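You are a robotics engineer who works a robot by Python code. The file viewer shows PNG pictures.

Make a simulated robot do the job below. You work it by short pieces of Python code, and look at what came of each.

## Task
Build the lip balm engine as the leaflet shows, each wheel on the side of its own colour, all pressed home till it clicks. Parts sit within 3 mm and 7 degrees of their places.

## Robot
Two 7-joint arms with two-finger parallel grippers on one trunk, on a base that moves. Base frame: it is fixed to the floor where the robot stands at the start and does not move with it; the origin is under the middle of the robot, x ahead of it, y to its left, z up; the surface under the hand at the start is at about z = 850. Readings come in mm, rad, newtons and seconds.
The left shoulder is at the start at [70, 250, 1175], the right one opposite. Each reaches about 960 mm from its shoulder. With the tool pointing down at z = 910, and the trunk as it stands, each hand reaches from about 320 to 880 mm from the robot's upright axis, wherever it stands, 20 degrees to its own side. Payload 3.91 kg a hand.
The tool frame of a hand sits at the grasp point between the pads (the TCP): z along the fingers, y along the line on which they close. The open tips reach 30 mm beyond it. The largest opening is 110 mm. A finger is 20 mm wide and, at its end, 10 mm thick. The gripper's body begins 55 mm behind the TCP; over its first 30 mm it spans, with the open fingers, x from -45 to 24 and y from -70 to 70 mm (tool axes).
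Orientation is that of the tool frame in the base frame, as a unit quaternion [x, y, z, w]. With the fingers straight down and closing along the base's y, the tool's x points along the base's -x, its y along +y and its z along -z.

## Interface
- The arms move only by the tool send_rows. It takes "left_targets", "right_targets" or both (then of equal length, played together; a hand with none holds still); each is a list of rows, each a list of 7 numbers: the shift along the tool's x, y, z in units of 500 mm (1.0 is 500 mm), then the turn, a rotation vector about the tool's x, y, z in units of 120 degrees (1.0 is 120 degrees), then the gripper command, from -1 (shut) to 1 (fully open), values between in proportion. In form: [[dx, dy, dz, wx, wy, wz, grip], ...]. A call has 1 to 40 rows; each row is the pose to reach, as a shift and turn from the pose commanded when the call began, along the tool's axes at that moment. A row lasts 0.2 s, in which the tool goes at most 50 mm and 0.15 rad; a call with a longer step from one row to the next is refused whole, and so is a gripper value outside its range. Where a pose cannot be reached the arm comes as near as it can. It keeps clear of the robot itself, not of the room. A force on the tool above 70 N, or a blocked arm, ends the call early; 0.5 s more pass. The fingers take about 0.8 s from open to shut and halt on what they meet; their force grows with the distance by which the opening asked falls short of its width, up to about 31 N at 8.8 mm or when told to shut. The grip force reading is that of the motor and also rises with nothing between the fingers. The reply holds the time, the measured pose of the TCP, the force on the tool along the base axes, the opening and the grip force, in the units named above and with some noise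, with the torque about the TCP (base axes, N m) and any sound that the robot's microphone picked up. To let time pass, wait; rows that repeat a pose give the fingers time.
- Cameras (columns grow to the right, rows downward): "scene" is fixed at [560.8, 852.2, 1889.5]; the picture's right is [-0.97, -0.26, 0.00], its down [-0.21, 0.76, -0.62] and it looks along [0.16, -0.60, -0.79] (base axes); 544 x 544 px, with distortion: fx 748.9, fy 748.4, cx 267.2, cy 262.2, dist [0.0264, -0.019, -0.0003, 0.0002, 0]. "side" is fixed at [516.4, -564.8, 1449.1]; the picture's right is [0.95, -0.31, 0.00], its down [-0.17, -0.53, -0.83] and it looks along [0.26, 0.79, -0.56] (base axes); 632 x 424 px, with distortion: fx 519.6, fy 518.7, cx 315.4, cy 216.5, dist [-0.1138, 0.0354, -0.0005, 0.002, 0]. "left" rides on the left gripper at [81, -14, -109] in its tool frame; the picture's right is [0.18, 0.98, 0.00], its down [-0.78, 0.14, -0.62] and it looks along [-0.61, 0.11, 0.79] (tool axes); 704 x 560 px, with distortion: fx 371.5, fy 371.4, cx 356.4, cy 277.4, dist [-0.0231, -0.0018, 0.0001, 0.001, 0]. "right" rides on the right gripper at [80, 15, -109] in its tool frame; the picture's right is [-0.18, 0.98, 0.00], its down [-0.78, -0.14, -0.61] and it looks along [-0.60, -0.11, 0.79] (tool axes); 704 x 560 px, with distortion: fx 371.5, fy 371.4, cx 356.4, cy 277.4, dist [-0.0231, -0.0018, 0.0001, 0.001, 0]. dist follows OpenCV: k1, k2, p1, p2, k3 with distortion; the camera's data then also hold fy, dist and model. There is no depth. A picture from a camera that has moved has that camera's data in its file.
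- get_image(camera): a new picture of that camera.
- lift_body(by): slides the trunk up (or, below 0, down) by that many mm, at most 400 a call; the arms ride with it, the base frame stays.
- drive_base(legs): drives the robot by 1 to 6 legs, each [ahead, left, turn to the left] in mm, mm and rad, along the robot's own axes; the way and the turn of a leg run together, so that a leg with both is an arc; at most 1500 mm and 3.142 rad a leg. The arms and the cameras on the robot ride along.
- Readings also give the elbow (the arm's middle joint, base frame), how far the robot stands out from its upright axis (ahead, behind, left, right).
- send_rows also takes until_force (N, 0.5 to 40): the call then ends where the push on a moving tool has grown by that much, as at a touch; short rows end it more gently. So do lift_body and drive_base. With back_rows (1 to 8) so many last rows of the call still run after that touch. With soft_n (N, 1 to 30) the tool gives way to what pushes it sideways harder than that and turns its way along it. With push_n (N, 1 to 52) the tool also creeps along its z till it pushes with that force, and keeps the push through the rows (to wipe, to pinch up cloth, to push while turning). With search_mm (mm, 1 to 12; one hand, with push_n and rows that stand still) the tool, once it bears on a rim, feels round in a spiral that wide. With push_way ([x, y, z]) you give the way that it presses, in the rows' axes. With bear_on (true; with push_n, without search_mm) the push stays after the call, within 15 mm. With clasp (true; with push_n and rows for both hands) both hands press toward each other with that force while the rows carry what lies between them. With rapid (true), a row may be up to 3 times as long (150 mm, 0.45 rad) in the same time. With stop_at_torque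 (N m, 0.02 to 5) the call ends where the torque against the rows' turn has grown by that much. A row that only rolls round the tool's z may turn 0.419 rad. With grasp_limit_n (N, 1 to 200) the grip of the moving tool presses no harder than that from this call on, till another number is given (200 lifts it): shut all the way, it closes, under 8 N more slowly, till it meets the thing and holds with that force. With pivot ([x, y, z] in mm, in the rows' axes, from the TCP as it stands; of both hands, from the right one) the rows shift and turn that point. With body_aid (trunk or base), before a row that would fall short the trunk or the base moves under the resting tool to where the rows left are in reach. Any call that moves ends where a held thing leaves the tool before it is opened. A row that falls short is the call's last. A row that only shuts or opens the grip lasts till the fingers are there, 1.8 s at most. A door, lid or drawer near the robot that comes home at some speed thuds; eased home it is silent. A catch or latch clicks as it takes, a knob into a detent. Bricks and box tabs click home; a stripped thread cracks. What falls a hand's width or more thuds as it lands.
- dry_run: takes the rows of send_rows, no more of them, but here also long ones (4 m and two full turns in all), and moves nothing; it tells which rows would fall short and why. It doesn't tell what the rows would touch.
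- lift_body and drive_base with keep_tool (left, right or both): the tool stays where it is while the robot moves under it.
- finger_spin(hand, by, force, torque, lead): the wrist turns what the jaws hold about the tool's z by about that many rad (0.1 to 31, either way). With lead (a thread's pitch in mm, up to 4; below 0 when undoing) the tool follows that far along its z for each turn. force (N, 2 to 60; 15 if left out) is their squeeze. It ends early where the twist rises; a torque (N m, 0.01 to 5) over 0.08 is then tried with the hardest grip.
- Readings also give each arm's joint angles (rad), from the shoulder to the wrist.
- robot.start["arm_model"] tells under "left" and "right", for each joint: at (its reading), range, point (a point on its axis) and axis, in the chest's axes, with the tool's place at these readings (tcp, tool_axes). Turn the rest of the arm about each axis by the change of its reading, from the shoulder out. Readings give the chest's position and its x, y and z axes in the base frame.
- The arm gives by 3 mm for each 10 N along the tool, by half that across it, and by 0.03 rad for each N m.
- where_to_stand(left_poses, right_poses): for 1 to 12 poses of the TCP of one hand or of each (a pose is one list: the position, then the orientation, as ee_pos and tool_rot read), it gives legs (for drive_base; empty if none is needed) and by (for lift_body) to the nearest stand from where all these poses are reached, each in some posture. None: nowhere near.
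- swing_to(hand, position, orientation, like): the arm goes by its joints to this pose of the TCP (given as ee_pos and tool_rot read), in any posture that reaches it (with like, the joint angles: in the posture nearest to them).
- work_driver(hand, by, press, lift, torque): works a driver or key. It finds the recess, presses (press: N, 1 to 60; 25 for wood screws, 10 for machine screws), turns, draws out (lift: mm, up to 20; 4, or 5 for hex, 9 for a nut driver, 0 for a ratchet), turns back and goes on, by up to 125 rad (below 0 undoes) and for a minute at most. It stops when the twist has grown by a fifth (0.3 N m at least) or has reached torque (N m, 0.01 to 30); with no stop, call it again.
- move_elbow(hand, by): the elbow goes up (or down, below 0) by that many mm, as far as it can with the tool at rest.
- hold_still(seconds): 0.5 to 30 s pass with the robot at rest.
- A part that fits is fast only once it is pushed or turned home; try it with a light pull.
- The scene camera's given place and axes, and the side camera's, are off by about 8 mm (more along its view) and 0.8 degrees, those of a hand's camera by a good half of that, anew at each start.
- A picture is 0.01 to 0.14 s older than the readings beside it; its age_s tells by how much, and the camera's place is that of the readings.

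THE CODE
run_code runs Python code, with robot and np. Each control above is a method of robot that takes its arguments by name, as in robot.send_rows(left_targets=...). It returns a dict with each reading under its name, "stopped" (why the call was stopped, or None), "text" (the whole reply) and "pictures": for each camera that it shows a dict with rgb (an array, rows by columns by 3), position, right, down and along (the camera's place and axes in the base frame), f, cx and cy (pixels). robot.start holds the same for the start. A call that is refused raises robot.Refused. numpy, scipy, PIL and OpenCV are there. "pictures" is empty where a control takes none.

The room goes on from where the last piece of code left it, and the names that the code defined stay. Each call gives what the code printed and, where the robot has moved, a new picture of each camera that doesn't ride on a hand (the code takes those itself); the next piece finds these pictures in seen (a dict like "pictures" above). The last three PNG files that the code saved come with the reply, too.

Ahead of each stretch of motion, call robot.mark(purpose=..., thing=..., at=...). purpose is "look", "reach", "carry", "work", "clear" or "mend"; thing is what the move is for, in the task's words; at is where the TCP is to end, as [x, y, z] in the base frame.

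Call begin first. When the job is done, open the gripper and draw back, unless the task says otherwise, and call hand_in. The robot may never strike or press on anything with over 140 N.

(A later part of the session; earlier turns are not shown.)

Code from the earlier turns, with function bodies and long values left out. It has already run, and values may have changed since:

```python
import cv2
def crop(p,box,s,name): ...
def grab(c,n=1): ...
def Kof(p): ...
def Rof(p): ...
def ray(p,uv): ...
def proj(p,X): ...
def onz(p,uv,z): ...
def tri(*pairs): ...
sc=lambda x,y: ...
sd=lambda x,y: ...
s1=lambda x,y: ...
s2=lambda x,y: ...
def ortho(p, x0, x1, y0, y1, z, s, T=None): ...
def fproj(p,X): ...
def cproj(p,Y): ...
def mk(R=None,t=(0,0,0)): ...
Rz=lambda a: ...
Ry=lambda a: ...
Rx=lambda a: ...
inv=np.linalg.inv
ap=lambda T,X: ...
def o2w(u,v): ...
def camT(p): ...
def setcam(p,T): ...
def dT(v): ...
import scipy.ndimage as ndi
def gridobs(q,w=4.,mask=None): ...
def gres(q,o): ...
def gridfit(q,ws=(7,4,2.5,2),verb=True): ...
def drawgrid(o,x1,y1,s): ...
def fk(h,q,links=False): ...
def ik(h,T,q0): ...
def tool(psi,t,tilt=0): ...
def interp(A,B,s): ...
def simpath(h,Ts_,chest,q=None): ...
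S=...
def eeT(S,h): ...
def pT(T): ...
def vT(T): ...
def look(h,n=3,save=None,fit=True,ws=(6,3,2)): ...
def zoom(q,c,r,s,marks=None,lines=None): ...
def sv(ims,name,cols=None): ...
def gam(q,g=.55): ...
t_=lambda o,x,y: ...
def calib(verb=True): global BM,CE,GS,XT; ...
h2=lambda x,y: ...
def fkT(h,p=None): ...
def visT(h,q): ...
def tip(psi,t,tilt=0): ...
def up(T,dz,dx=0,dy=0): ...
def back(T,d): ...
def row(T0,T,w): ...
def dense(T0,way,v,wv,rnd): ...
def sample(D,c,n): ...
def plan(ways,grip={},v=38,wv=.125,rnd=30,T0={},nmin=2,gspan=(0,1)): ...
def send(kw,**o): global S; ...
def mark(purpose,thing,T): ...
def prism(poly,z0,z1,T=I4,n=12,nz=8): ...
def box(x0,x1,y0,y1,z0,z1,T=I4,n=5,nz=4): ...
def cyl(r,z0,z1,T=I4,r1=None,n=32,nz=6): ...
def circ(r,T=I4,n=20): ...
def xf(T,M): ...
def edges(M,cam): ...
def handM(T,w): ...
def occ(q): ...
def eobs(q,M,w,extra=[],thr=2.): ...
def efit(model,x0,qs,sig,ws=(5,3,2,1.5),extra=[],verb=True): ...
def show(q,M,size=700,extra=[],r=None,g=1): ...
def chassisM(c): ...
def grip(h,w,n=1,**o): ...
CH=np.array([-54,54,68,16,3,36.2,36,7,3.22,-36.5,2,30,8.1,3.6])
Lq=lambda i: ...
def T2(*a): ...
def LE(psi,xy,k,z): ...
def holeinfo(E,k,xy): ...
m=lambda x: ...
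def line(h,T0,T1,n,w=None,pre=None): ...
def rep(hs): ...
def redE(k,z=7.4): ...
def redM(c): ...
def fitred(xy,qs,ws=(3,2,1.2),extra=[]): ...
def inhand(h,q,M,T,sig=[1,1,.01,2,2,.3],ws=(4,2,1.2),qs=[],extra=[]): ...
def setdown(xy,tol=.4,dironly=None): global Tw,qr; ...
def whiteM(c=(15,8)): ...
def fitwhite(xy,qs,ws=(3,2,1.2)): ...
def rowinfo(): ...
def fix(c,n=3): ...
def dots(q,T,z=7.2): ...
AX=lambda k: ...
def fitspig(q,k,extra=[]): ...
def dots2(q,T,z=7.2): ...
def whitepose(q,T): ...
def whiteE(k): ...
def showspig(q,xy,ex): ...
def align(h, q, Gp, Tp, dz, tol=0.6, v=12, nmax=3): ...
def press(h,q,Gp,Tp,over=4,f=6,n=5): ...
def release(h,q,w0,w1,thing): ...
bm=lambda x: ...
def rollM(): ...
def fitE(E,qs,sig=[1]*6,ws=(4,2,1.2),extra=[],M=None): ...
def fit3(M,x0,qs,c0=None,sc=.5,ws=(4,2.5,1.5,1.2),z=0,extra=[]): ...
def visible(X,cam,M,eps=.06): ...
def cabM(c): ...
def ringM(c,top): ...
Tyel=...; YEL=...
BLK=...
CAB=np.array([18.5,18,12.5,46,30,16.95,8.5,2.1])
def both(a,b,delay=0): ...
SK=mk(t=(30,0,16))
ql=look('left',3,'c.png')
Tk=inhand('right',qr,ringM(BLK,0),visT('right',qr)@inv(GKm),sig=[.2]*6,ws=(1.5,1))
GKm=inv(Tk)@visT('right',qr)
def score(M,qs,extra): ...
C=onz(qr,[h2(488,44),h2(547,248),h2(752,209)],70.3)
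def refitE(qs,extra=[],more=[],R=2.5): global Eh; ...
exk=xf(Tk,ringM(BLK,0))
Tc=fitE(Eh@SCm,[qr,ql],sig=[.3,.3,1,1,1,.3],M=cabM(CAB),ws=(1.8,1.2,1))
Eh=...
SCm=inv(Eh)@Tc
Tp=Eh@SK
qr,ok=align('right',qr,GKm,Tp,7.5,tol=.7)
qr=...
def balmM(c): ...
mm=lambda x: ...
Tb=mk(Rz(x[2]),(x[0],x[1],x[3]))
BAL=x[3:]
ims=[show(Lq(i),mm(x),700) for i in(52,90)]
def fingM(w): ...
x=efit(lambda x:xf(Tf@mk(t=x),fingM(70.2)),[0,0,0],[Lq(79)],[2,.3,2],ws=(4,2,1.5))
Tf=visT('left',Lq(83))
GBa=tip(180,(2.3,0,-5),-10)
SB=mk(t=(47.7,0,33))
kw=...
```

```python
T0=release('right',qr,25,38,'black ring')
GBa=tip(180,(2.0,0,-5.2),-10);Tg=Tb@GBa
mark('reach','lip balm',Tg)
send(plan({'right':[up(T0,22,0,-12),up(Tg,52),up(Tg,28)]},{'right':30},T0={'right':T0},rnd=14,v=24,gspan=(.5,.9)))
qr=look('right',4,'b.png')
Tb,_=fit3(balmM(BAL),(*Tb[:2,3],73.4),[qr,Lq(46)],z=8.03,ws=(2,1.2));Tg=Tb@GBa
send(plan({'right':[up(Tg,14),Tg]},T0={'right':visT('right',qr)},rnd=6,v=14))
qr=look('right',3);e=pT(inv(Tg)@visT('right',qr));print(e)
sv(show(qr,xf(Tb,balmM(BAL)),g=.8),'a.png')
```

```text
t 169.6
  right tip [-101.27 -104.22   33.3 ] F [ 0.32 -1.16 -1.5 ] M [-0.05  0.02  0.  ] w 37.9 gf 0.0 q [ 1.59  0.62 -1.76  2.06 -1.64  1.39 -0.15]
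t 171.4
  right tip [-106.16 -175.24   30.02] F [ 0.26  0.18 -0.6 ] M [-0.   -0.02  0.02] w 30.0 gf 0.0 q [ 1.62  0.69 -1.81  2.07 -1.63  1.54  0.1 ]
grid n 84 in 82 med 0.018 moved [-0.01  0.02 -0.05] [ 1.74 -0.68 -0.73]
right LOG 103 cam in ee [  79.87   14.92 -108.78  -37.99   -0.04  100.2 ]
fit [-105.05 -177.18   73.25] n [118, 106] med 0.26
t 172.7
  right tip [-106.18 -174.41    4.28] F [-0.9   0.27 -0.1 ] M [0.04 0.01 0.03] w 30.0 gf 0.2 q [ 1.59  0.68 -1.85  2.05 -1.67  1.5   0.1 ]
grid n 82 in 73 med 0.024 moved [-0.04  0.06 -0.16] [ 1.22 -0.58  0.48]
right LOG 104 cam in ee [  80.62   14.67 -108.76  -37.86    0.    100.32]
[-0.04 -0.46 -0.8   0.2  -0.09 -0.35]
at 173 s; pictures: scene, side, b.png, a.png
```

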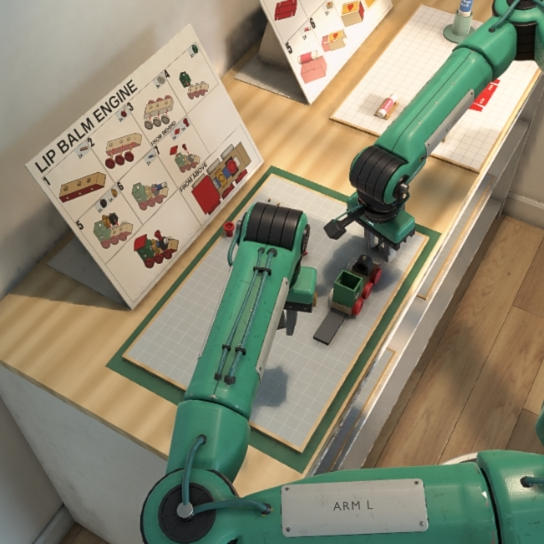

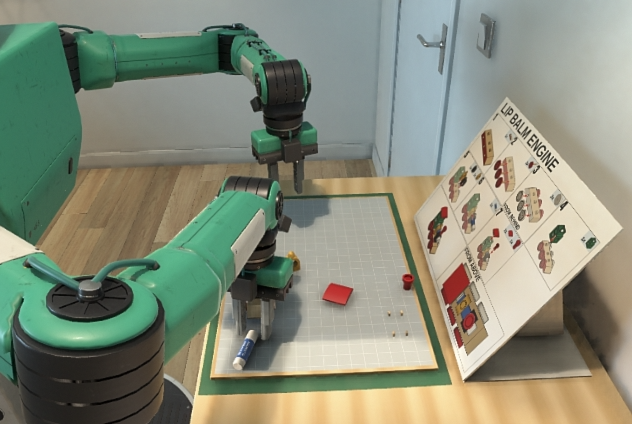

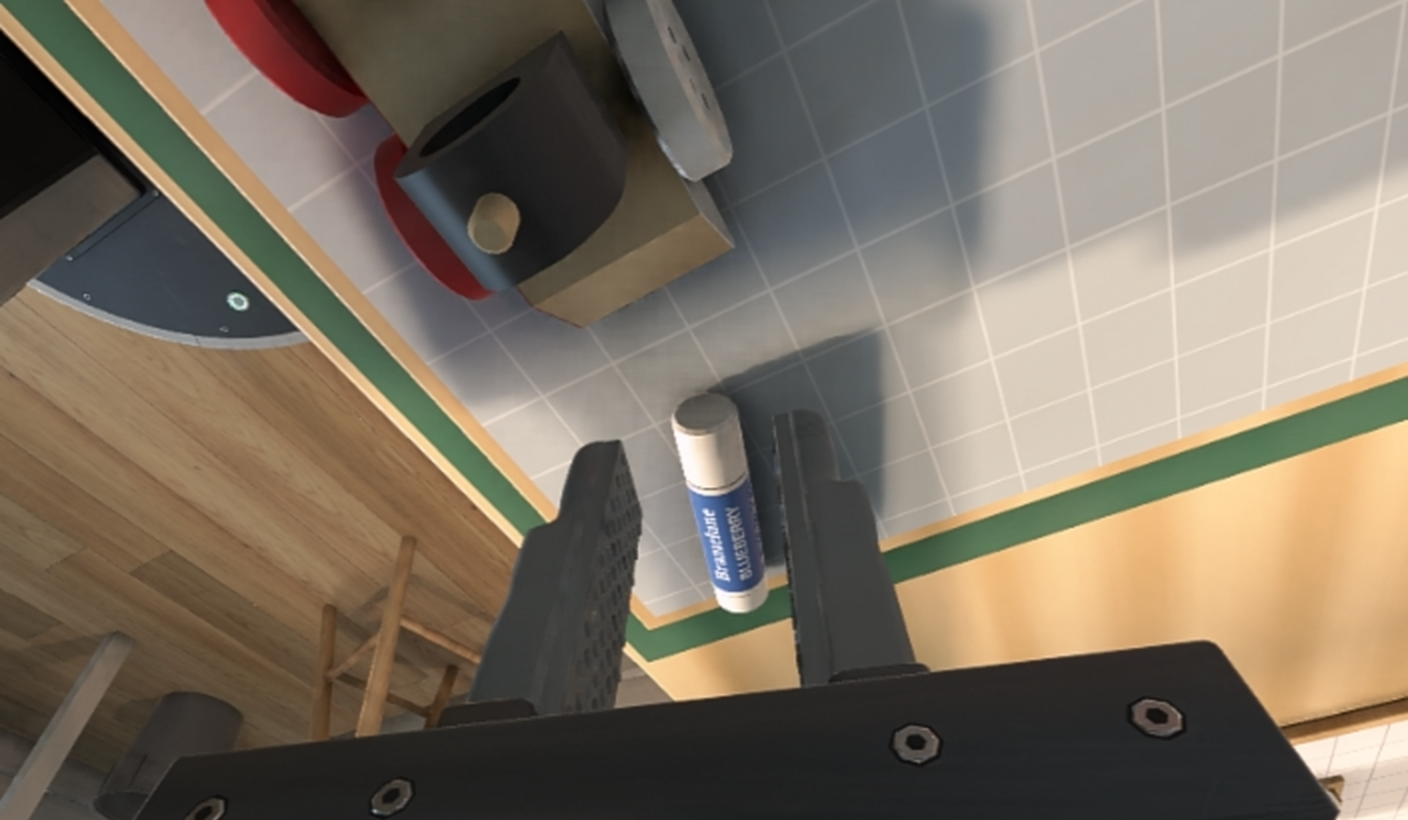

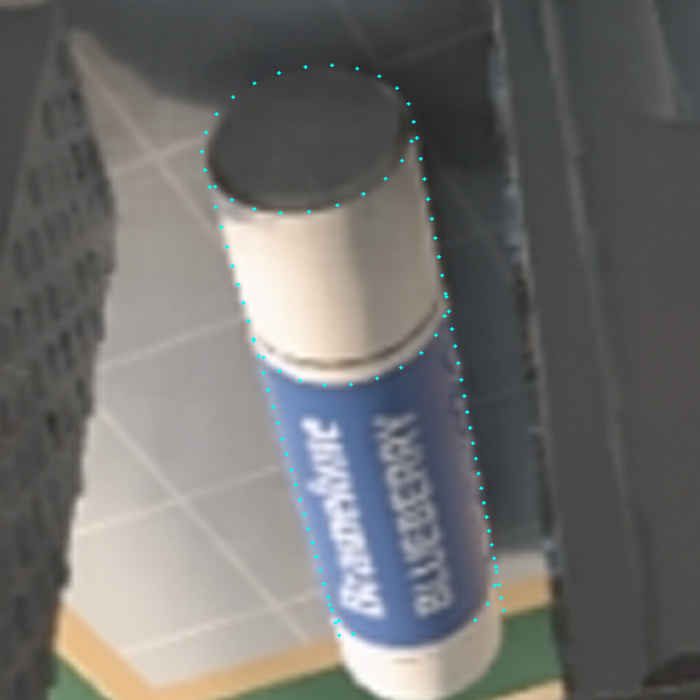

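```python
T0=visT('right',qr)
send({'right_targets':[row(T0,up(Tg,-.3),26),row(T0,up(Tg,-.3),0),row(T0,up(Tg,-.3),0)]})
qr=look('right',3)
Tbh=inhand('right',qr,balmM(BAL),Tb,sig=[.01,2,2,1,1,.5],ws=(3,1.5,1.2));GBam=inv(Tbh)@visT('right',qr)
print('finger corner in balm frame',ap(GBam,[[-10,0,30],[10,0,30]]))
sv([show(qr,xf(Tbh,balmM(BAL)),g=.8),show(fix('side'),xf(Tbh,balmM(BAL)))],'a.png')
# black ring on the chassis
q=Lq(103);Eh=fitE(Eh@mk(t=(.6,0,0)),[q,Lq(102)],sig=[.1,.1,1,1,1,.05],M=chassisM(CH)[:3],extra=xf(Eh@SK,ringM(BLK,0))+xf(Eh@SCm,cabM(CAB))+xf(Eh,rollM()[4:]),ws=(2.5,1.5,1))
Tk=fitE(Eh@SK,[q],sig=[.3,.3,1,1,1,.1],M=ringM(BLK,0),ws=(2.5,1.5,1));print('ring',pT(inv(Eh)@Tk))
```

```text
t 173.8 | left_mean force: [0.06, 0.15, -0.02] | right_mean force: [-0.57, -0.16, -0.01]
  right tip [-106.11 -174.58    1.76] F [-0.03  0.1   0.3 ] M [-0.01  0.04 -0.02] w 14.6 gf 31.2 q [ 1.58  0.68 -1.85  2.05 -1.68  1.5   0.11]
grid n 77 in 71 med 0.024 moved [ 0.01  0.09 -0.14] [ 2.1   0.22 -0.31]
right LOG 105 cam in ee [  81.41   13.46 -109.87  -38.      0.07  100.35]
fit [-0.   -0.76 -0.68 -1.44 -0.24  0.11] n [41] med 0.17
part [-105.24 -178.63    8.14    0.     -0.76   72.57] in hand [  -4.3    -0.22   24.72 -179.56   10.82    0.53]
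finger corner in balm frame [[-6.59 -0.31 -4.11]
 [13.06 -0.15 -7.87]]
fit [-0.04  0.01 -0.55  0.17  0.47  0.01] n [54, 55] med 0.22
E [-100.73  -76.29    7.93    0.1     1.19  -88.76]
fit [-0.04 -0.16  0.1  -0.11 -0.22  0.07] n [89] med 0.1
E [-100.32 -106.5    23.38    0.06    1.03  -88.67]
ring [29.89 -0.22 16.07 -0.04 -0.16  0.1 ]
at 174 s; pictures: scene, side, a.png
```

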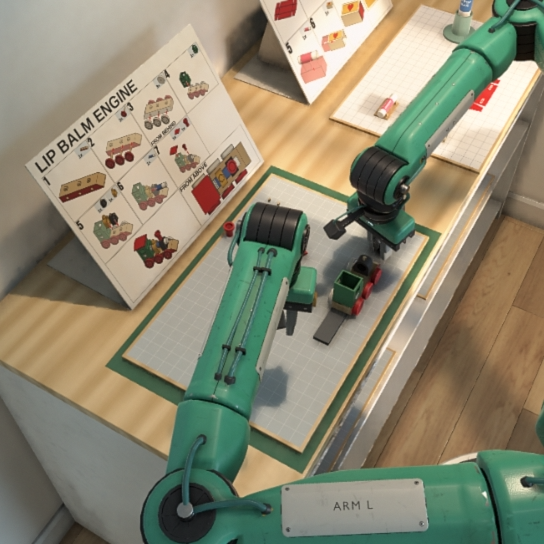

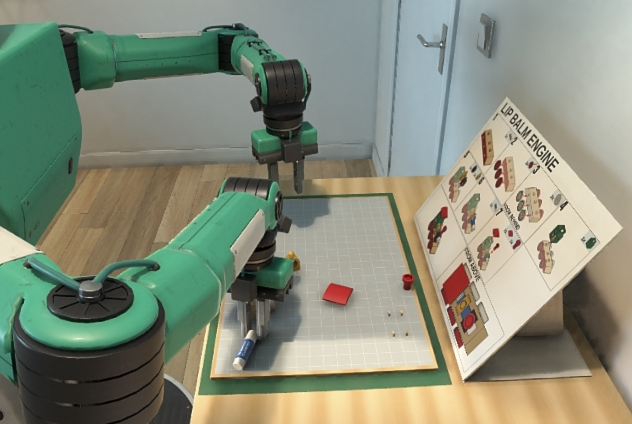

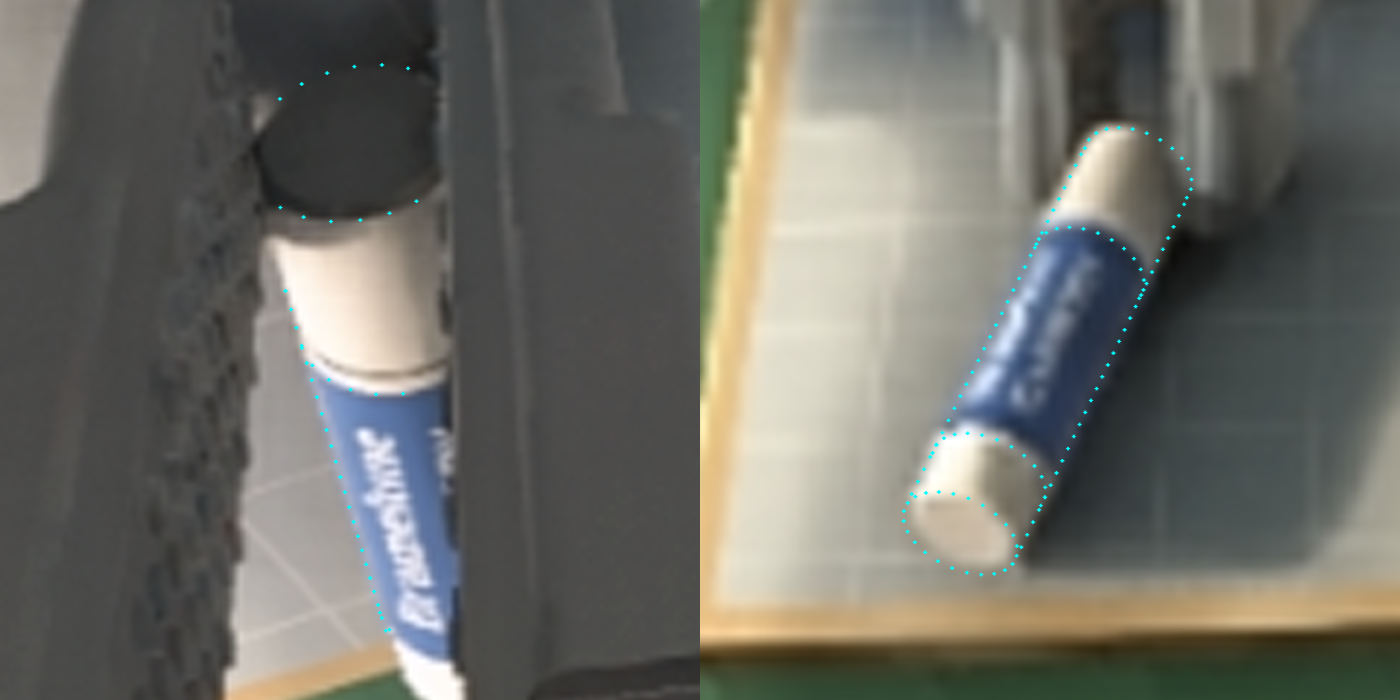

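```python
SKm=inv(Eh)@Tk
Tbh=inhand('right',qr,balmM(BAL),Tbh,sig=[.01,2,2,1,1,2],ws=(2,1.5,1.2),qs=[fix('side',5)]);GBam=inv(Tbh)@visT('right',qr)
T0=visT('right',qr);Tw_=Eh@SB@mk(t=(92,0,4))@GBam
mid=mk(t=(0,-30,42))@Tb@mk(Rz(-82))@GBam
mark('carry','lip balm',Eh@SB@GBam)
a=plan({'right':[up(T0,22,0,-5),mid,Tw_]},T0={'right':T0},rnd=10,wv=.13)
GY=tip(0,(0,0,9.5));ql=look('left',2)
b=plan({'left':[up(Tyel@GY,72)]},T0={'left':visT('left',ql)},v=25)
kw=both(a,b,len(a['right_targets'])-len(b['left_targets']));print(robot.dry_run(**kw)['text'])
send(kw)
qr=look('right',4,'b.png');ql=look('left',4,'c.png')
qs_=fix('side',4);qc_=fix('scene',4)
Tbh=inhand('right',qr,balmM(BAL),visT('right',qr)@inv(GBam),sig=[.01,2,2,1,1,2],ws=(2,1.5,1.2))
sv([show(q,xf(Tbh,balmM(BAL)),500) for q in(qr,qs_,qc_)],'a.png')
```

```text
fit [ 0.    0.98  0.81  0.2  -0.05  0.26] n [41, 126] med 0.28
part [-105.13 -178.46    8.4     0.      0.22   73.38] in hand [  -4.15   -0.17   24.43 -179.71    9.84   -0.29]
grid n 288 in 283 med 0.04 moved [-0.06 -0.02  0.03] [ 0.84 -0.73 -1.24]
left LOG 106 cam in ee [  79.78  -14.16 -109.26  -37.86    0.01   79.78]
every row is in reach
t 179.2
  right tip [ -96.55 -217.35   36.89] F [ 0.34 -0.11  0.3 ] M [ 0.01 -0.02 -0.02] w 14.6 gf 31.0 q [ 1.58  1.01 -1.76  2.12 -1.56  1.25  2.64]
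  left tip [-45.13 -18.66  80.75] F [-0.96 -0.27  0.2 ] M [-0.02 -0.01 -0.02] w 34.7 gf 0.1 q [ 1.42  0.29 -1.43  1.74  1.44 -1.69  0.22]
grid n 175 in 172 med 0.032 moved [ 0.08  0.12 -0.19] [ 0.85 -2.63 -1.65]
right LOG 107 cam in ee [  78.92   14.44 -108.71  -38.06    0.02  100.49]
grid n 271 in 259 med 0.031 moved [-0.08 -0.04  0.08] [ 0.94 -1.41 -1.25]
left LOG 108 cam in ee [  80.29  -15.56 -110.33  -37.87    0.09   79.8 ]
fit [ 0.   -0.51 -0.43 -0.77 -0.17 -0.8 ] n [43] med 0.13
part [ -98.22 -216.46   41.41   -0.06    0.65  -89.03] in hand [  -4.78    0.     25.35 -179.64   10.35    0.14]
at 179 s; pictures: scene, side, b.png, c.png, a.png
```

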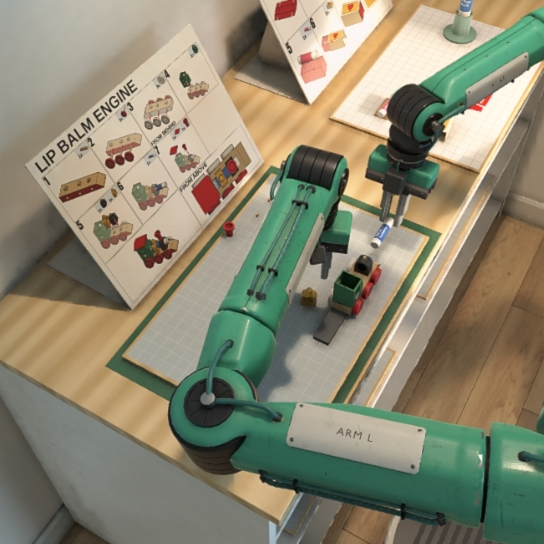

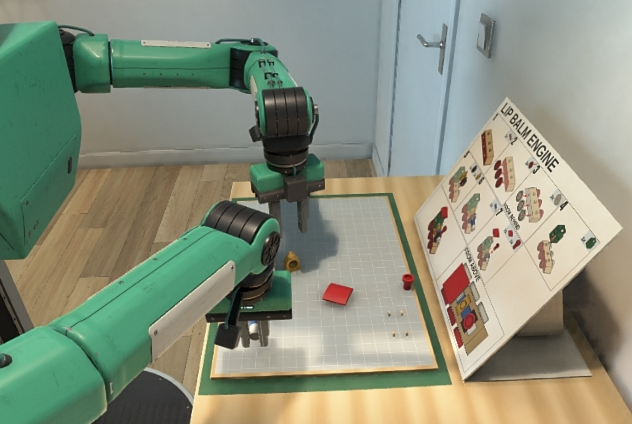

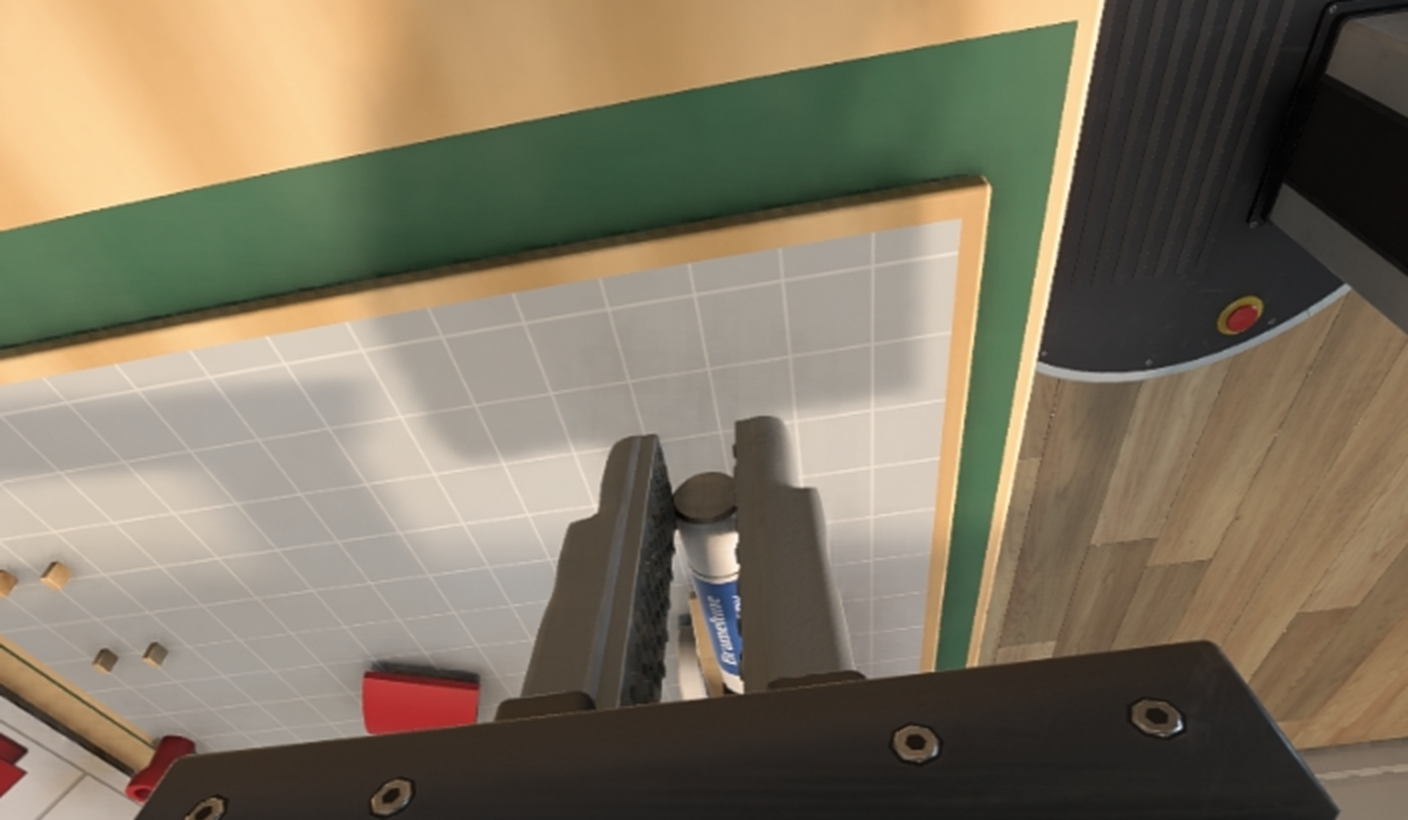

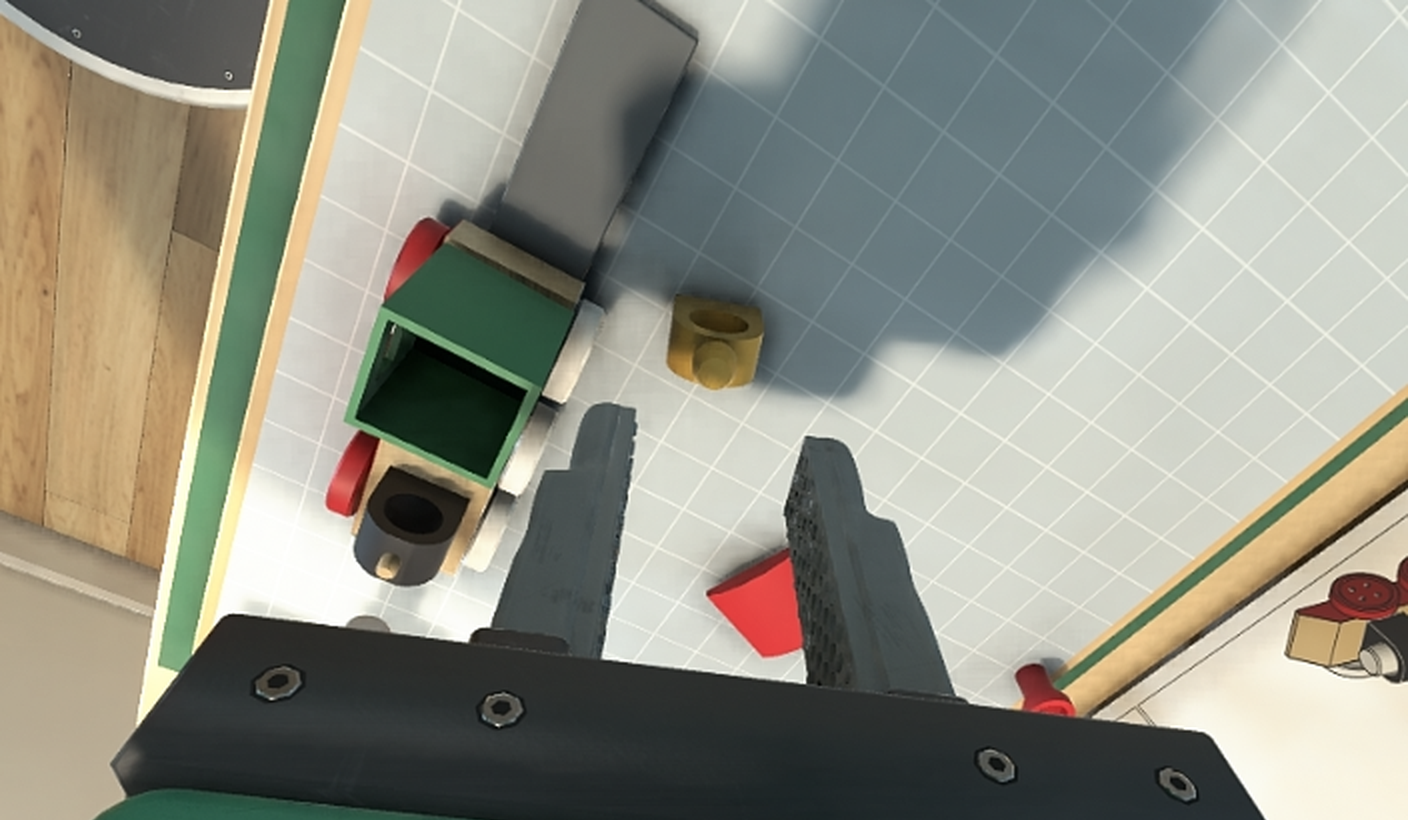

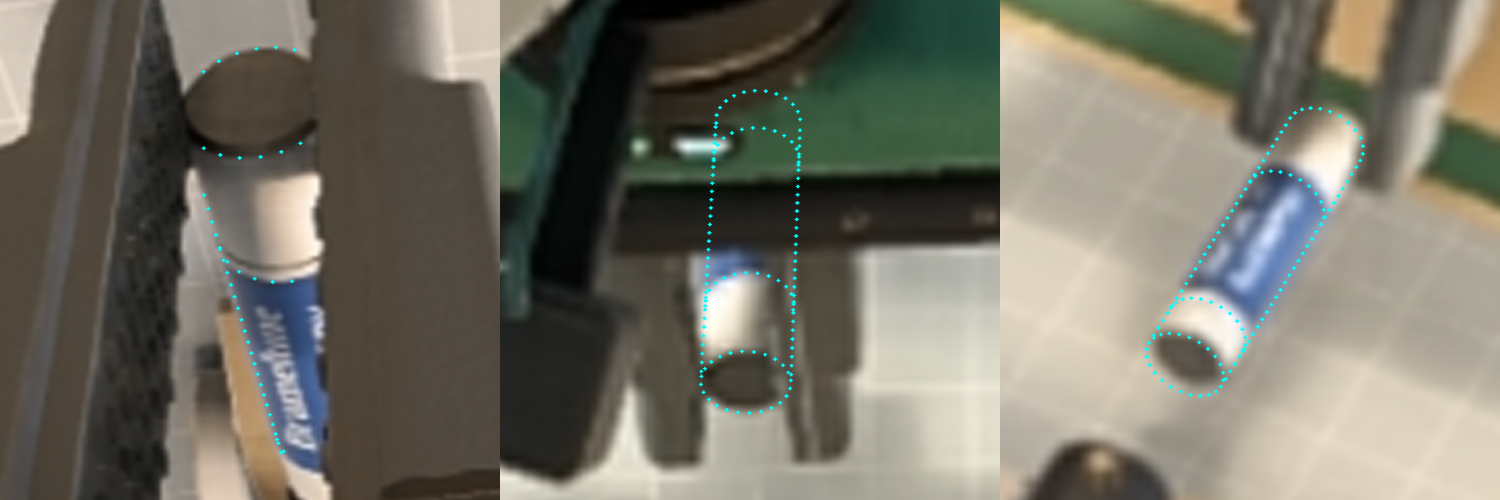

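```python
def topM(): return xf(SCm,cabM(CAB))+xf(SKm,ringM(BLK,0))
refitE([ql],more=topM(),R=1.5)
Tyel,_=fit3(ringM(YEL,0),(*Tyel[:2,3],-69.3),[ql,Lq(91),Lq(79)],ws=(2,1.2))
Tg=Tyel@mk(t=(0,.7,0))@GY
mark('reach','yellow ring',Tg)
send(plan({'left':[up(Tg,58),Tg]},T0={'left':visT('left',ql)},rnd=6,v=18))
ql=look('left',2);e=pT(inv(Tg)@visT('left',ql));print(e);assert np.abs(e[:3]).max()<2.5
grip('left',0)
ql=look('left',3)
YM=ringM(YEL,0)[:3]
Ty=inhand('left',ql,YM,Tyel,sig=[.5,.5,1,1,1,.5],ws=(2.5,1.5,1),extra=xf(Tyel,[cyl(6.5,28,39)]));GYm=inv(Ty)@visT('left',ql)
im1=show(ql,xf(Ty,YM),g=.6)
SY=mk(t=(2,0,16));Tp=Eh@SY;T0=visT('left',ql)
mark('carry','yellow ring',Tp@GYm)
send(plan({'left':[up(T0,78,3,0),up(Tp@GYm,56)]},T0={'left':T0},rnd=12,v=26))
ql=look('left',4,'b.png');qr=look('right',3)
Ty=inhand('left',ql,YM,visT('left',ql)@inv(GYm),sig=[.2]*6,ws=(1.5,1));GYm=inv(Ty)@visT('left',ql)
exy=xf(Ty,ringM(YEL,0))
refitE([ql],exy,more=topM(),R=1.5)
sv([im1,show(ql,xf(Eh,rollM()+topM())+exy,g=.6)],'a.png')
```

```text
start -0.18 -0.18 0.5
fit [ 0.03 -0.23 -0.07  0.23 -0.11  0.04] n [284] med 0.15
E [-101.02  -76.34    7.97    0.14    0.95  -88.33]
fit [-45.4  -15.8  -69.16] n [98, 97, 87] med 0.11
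t 180.7
  left tip [-45.84 -16.74   9.16] F [ 0.38 -0.62  0.3 ] M [-0.01  0.06  0.01] w 34.7 gf 0.0 q [ 1.34  0.3  -1.51  1.71  1.35 -1.6   0.21]
grid n 158 in 152 med 0.036 moved [-0.14  0.01  0.14] [ 1.37 -0.21 -1.27]
left LOG 109 cam in ee [  79.75  -15.51 -109.42  -37.96    0.07   79.73]
[ 0.09 -0.13 -0.74  0.02  0.07 -0.2 ]
t 181.2 | left_mean force: [0.05, 0.12, 0.24] | right_mean force: [0.41, 0.07, -0.11]
  left tip [-46.29 -17.1    9.61] F [-0.28 -0.49  0.2 ] M [-0.01 -0.   -0.01] w 24.8 gf 31.2 q [ 1.34  0.29 -1.51  1.71  1.35 -1.6   0.21]
grid n 159 in 153 med 0.03 moved [-0.08  0.02  0.01] [ 1.4  -0.23 -0.75]
left LOG 110 cam in ee [  80.    -15.34 -109.94  -37.98    0.03   79.84]
fit [-0.12  0.26  0.26  0.26  0.13  0.18] n [46] med 0.08
part [-45.19 -16.     0.18  -0.12   0.26 -68.9 ] in hand [ -0.07   0.09  40.01 179.94  -0.11 179.95]
t 183.4
  left tip [-101.32  -79.46   88.54] F [ 0.19  0.05 -0.1 ] M [ 0.03 -0.01  0.03] w 24.8 gf 31.3 q [ 1.46  0.14 -1.45  1.77  1.47 -1.71  0.07]
grid n 253 in 245 med 0.038 moved [-0.02  0.01  0.1 ] [ 0.93 -0.06 -1.42]
left LOG 111 cam in ee [  80.14  -13.43 -108.36  -38.     -0.     79.82]
grid n 173 in 170 med 0.03 moved [ 0.08  0.13 -0.2 ] [ 0.92 -2.6  -1.66]
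right LOG 112 cam in ee [  78.99   14.31 -108.72  -38.05    0.03  100.44]
fit [ 0.01  0.09  0.   -0.05  0.    0.03] n [52] med 0.08
part [-100.4   -78.3    79.71    0.18    1.15  -88.19] in hand [ -0.02   0.09  39.99 179.95  -0.19 179.95]
start -0.18 -0.18 0.0
fit [ 0.02  0.12 -0.11  0.05  0.17  0.02] n [179] med 0.14
E [-101.04  -76.21    7.99    0.15    1.07  -88.44]
at 183 s; pictures: scene, side, b.png, a.png
```

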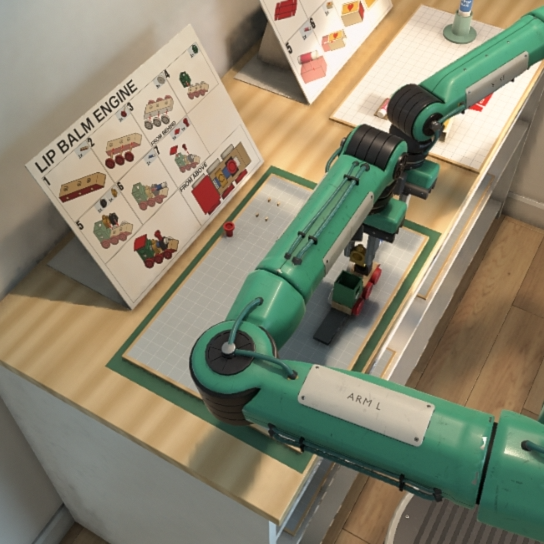

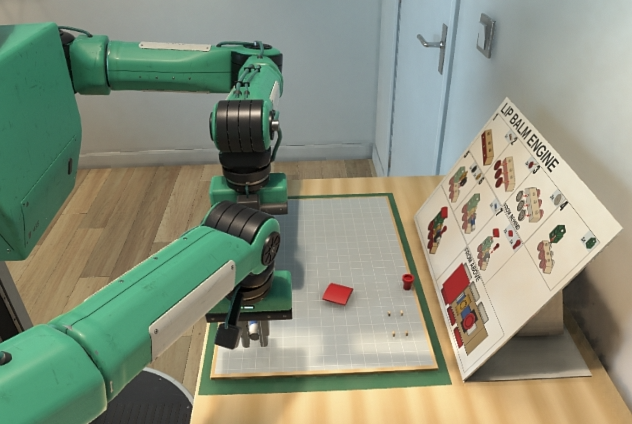

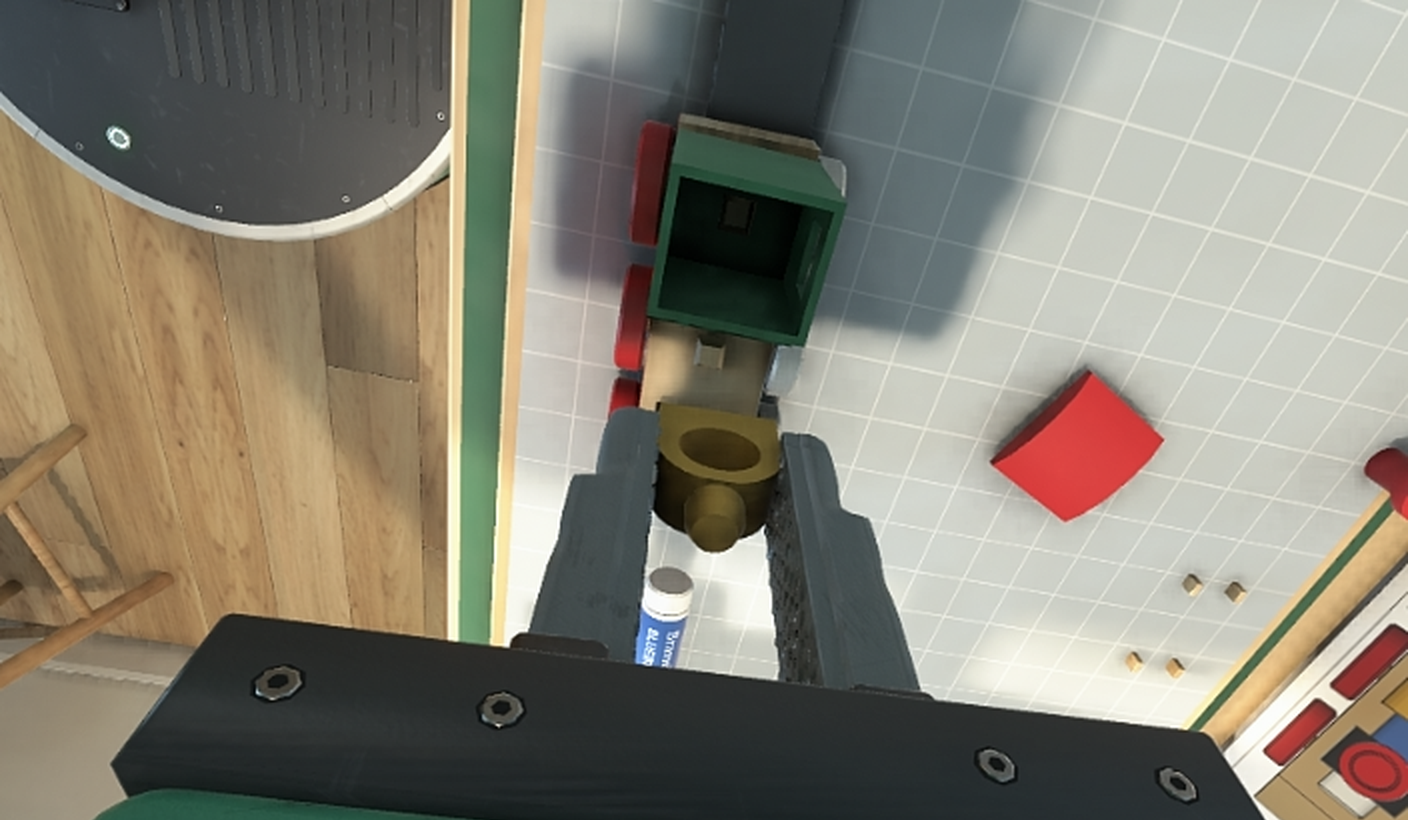

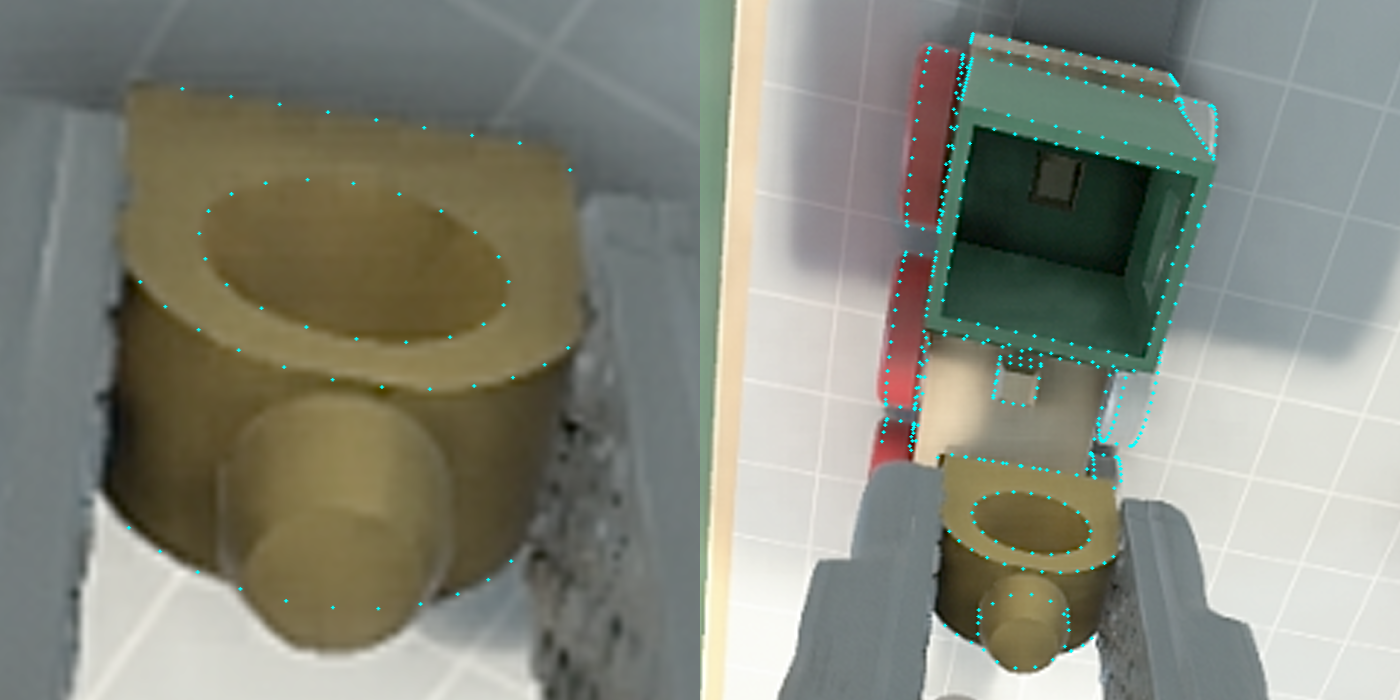

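```python
def balmM(c):
    r,L,a,b=c;T=mk(Ry(90))
    return [cyl(r,-L+.8,-.8,T,n=24,nz=30),circ(r+.05,T@mk(t=(0,0,-a)),24),circ(r+.05,T@mk(t=(0,0,-b)),24),circ(r-.8,T,24),circ(r-.8,T@mk(t=(0,0,-L)),24)]
Tbh=inhand('right',qr,balmM(BAL),visT('right',qr)@inv(GBam),sig=[.01,2,2,1,1,2],ws=(2.5,1.5,1),qs=[ql,qc_],extra=exy);GBam=inv(Tbh)@visT('right',qr)
sv([show(q,xf(Tbh,balmM(BAL)),500) for q in(qr,ql,qc_)],'b.png')
Tp=Eh@SY
ql,ok=align('left',ql,GYm,Tp,7.5,tol=.7,v=14)
if ok:
    mark('work','yellow ring',Tp@GYm);ql=press('left',ql,GYm,Tp,over=5.5,f=9,n=6)
sv([zoom(gam(ql,.6),(355,200),120,3),zoom(fix('scene'),(350,285),45,8)],'a.png')
```

```text
fit [ 0.   -0.5  -0.48  0.39 -0.24 -0.35] n [58, 62, 150] med 0.28
part [ -98.21 -217.75   41.86   -0.07    0.65  -89.02] in hand [  -3.71    0.07   24.7  -179.63   10.34    0.2 ]
t 184.8
  left tip [-104.27  -79.6    41.39] F [-0.45  0.5  -0.3 ] M [-0.05 -0.    0.  ] w 24.8 gf 31.2 q [ 1.39  0.15 -1.51  1.77  1.39 -1.65  0.06]
grid n 167 in 153 med 0.038 moved [0.05 0.13 0.03] [ 2.03 -0.57 -0.66]
left LOG 113 cam in ee [  80.48  -16.06 -110.42  -38.      0.05   79.81]
part - seat [-0.62 -0.89  7.6   0.16 -0.16 -0.25]
t 185.6
  left tip [-101.02  -80.59   39.28] F [-0.18 -0.47 -1.  ] M [ 0.01 -0.02  0.01] w 24.8 gf 30.6 q [ 1.39  0.15 -1.51  1.76  1.39 -1.65  0.05]
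grid n 166 in 148 med 0.035 moved [-0.    0.    0.09] [ 0.54 -0.61 -2.08]
left LOG 114 cam in ee [  80.79  -14.77 -108.78  -38.08    0.07   79.76]
part - seat [ 0.05  0.36  6.66  0.12 -0.13 -0.26]
t 187.7 | heard: snap | stopped in row 7 (left hand): the force on the tool changed by as much as was asked; the commanded pose now lies on the row's line, as far along as the tool got
  left tip [-101.1   -81.15   33.11] F [0.04 0.22 0.3 ] M [-0.02 -0.01 -0.04] w 24.8 gf 31.2 q [ 1.38  0.15 -1.52  1.76  1.38 -1.64  0.06]
grid n 155 in 142 med 0.027 moved [-0.05  0.14  0.  ] [ 0.64 -1.24 -1.93]
left LOG 115 cam in ee [  79.    -13.91 -109.01  -37.96   -0.02   79.99]
part - seat [ 0.33  0.63  0.07  0.06 -0.07  0.23]
at 188 s; pictures: scene, side, b.png, a.png
```

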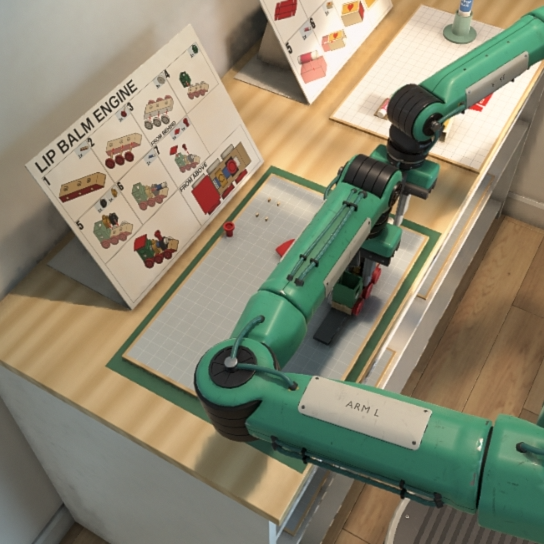

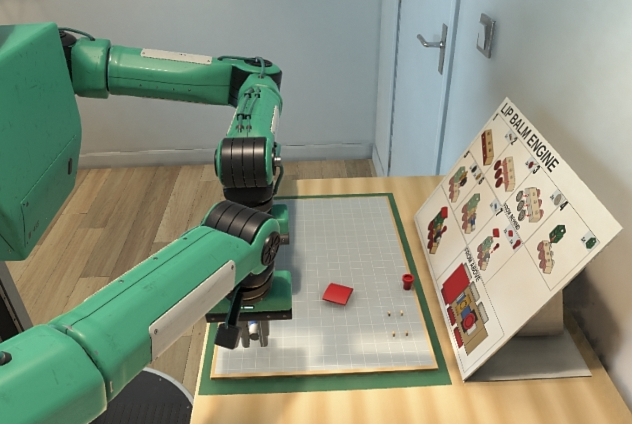

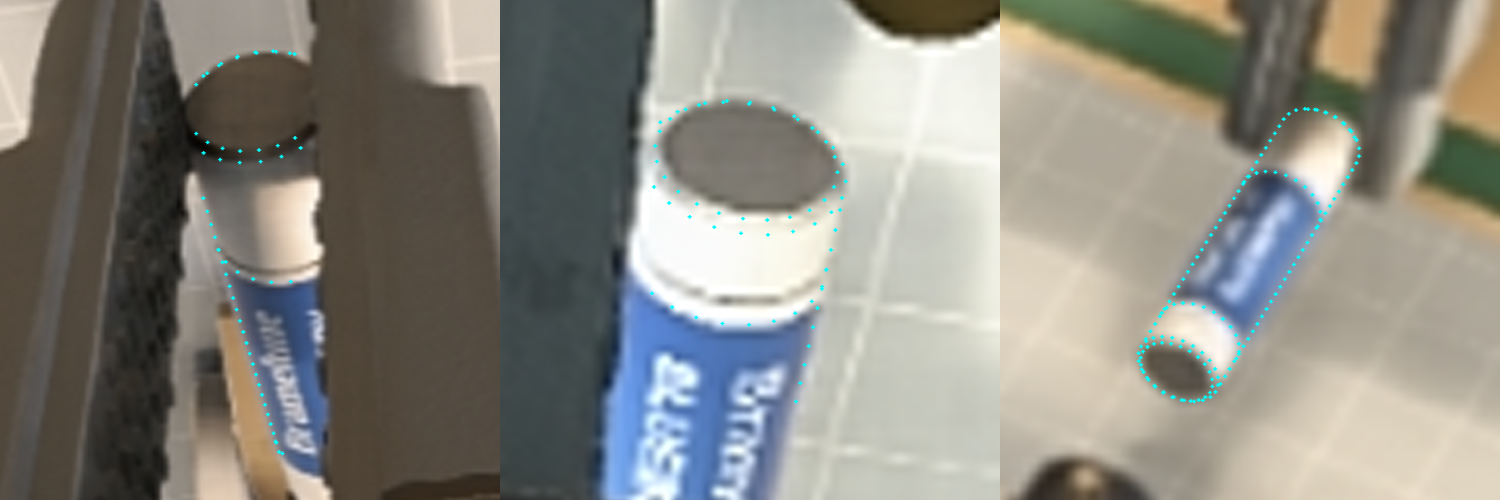

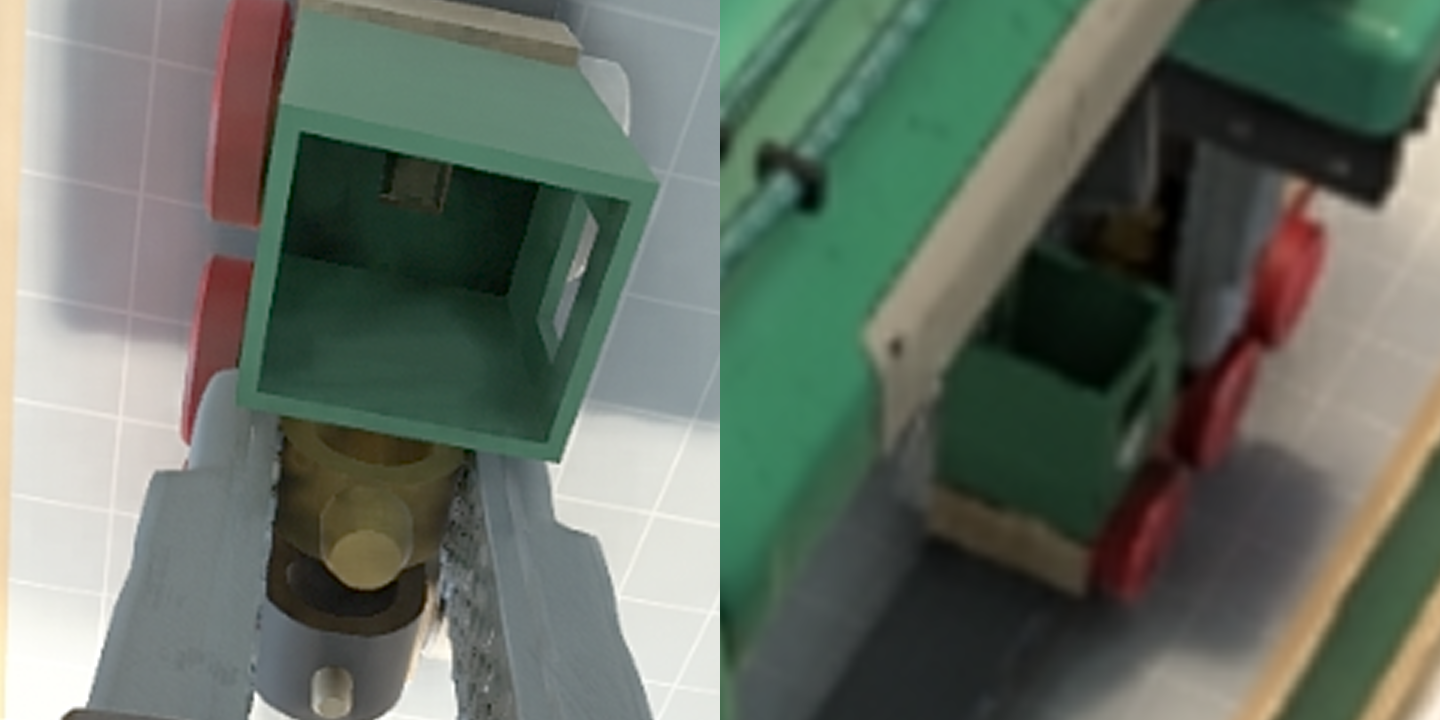

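```python
Ty=visT('left',ql)@inv(GYm);refitE([ql],xf(Ty,ringM(YEL,0)),more=topM(),R=1.5);SYm=inv(Eh)@Ty;print('yellow',pT(SYm))
def topM(): return xf(SCm,cabM(CAB))+xf(SKm,ringM(BLK,0))+xf(SYm,YM+[cyl(6.3,28,38.5,r1=4.5,n=0,nz=0)])
T0=release('left',ql,25,54,'yellow ring')
GH=tip(0,(0,0,25),-20);Tg=Eh@SCm@GH
mark('reach','cab',Tg)
send(plan({'left':[up(T0,12,0,4),Tg]},T0={'left':T0},rnd=6,v=14,wv=.09))
ql=look('left',3);refitE([ql],more=topM(),R=1.5);Tg=Eh@SCm@GH;T0=visT('left',ql);e=pT(inv(Tg)@T0);print(e);assert np.abs(e[:3]).max()<3
send({'left_targets':[row(T0,Tg,46),row(T0,Tg,0),row(T0,Tg,0)]})
ql=look('left',4,'a.png');qr=look('right',3)
Eh=fitE(Eh,[ql],sig=[.3,.3,1,1,1,.2],M=chassisM(CH)[:1]+topM(),extra=xf(Eh,rollM()[4:]),ws=(2.5,1.5,1))
sv(show(ql,xf(Eh,rollM()+topM())+xf(visT('right',qr)@inv(GBam),balmM(BAL)),1000,g=.7),'b.png')
```

```text
start 0.15 0.48 0.5
fit [ 0.05 -0.17  0.04  0.21  0.22  0.09] n [205] med 0.16
E [-100.33  -76.55    8.07    0.21    0.9   -87.9 ]
yellow [ 2.03 -0.08 15.98  0.01  0.1  -0.31]
t 188.8
  left tip [-101.91  -80.62   32.64] F [-0.25 -0.59  0.  ] M [-0.02 -0.01 -0.04] w 54.1 gf 0.0 q [ 1.38  0.15 -1.52  1.75  1.38 -1.65  0.06]
t 190.7
  left tip [-103.03  -44.07   52.43] F [ 0.02 -0.82  0.9 ] M [ 0.01  0.   -0.04] w 54.1 gf 0.1 q [ 1.27  0.42 -1.38  1.97  1.35 -1.4  -0.06]
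grid n 212 in 195 med 0.046 moved [-0.08  0.03  0.17] [ 1.53 -2.    0.26]
left LOG 116 cam in ee [  80.62  -16.04 -111.19  -38.05    0.11   79.65]
start -0.18 0.15 0.5
fit [-0.02  0.05 -0.43  0.22 -0.17  0.02] n [194] med 0.16
E [-100.35  -76.59    8.08    0.2     0.95  -87.83]
[ 0.35  0.29 -1.01  0.25  0.08  0.36]
t 191.6 | left_mean force: [0.2, 0.01, -0.21] | right_mean force: [-0.24, 0.03, 0.29]
  left tip [-103.06  -45.96   49.99] F [1.06 0.29 0.2 ] M [0.04 0.01 0.  ] w 35.6 gf 31.7 q [ 1.26  0.42 -1.38  1.97  1.35 -1.4  -0.05]
grid n 222 in 211 med 0.039 moved [-0.12  0.06  0.05] [ 0.95 -1.92 -0.97]
left LOG 117 cam in ee [  80.31  -14.31 -109.26  -37.96    0.05   79.78]
grid n 171 in 167 med 0.031 moved [ 0.08  0.13 -0.2 ] [ 0.87 -2.66 -1.65]
right LOG 118 cam in ee [  78.9    14.44 -108.8   -38.05    0.05  100.44]
fit [ 0.2  -0.19  0.09  0.48 -0.2   0.07] n [173] med 0.16
E [-100.53  -77.08    8.14    0.39    0.76  -87.74]
at 192 s; pictures: scene, side, a.png, b.png
```

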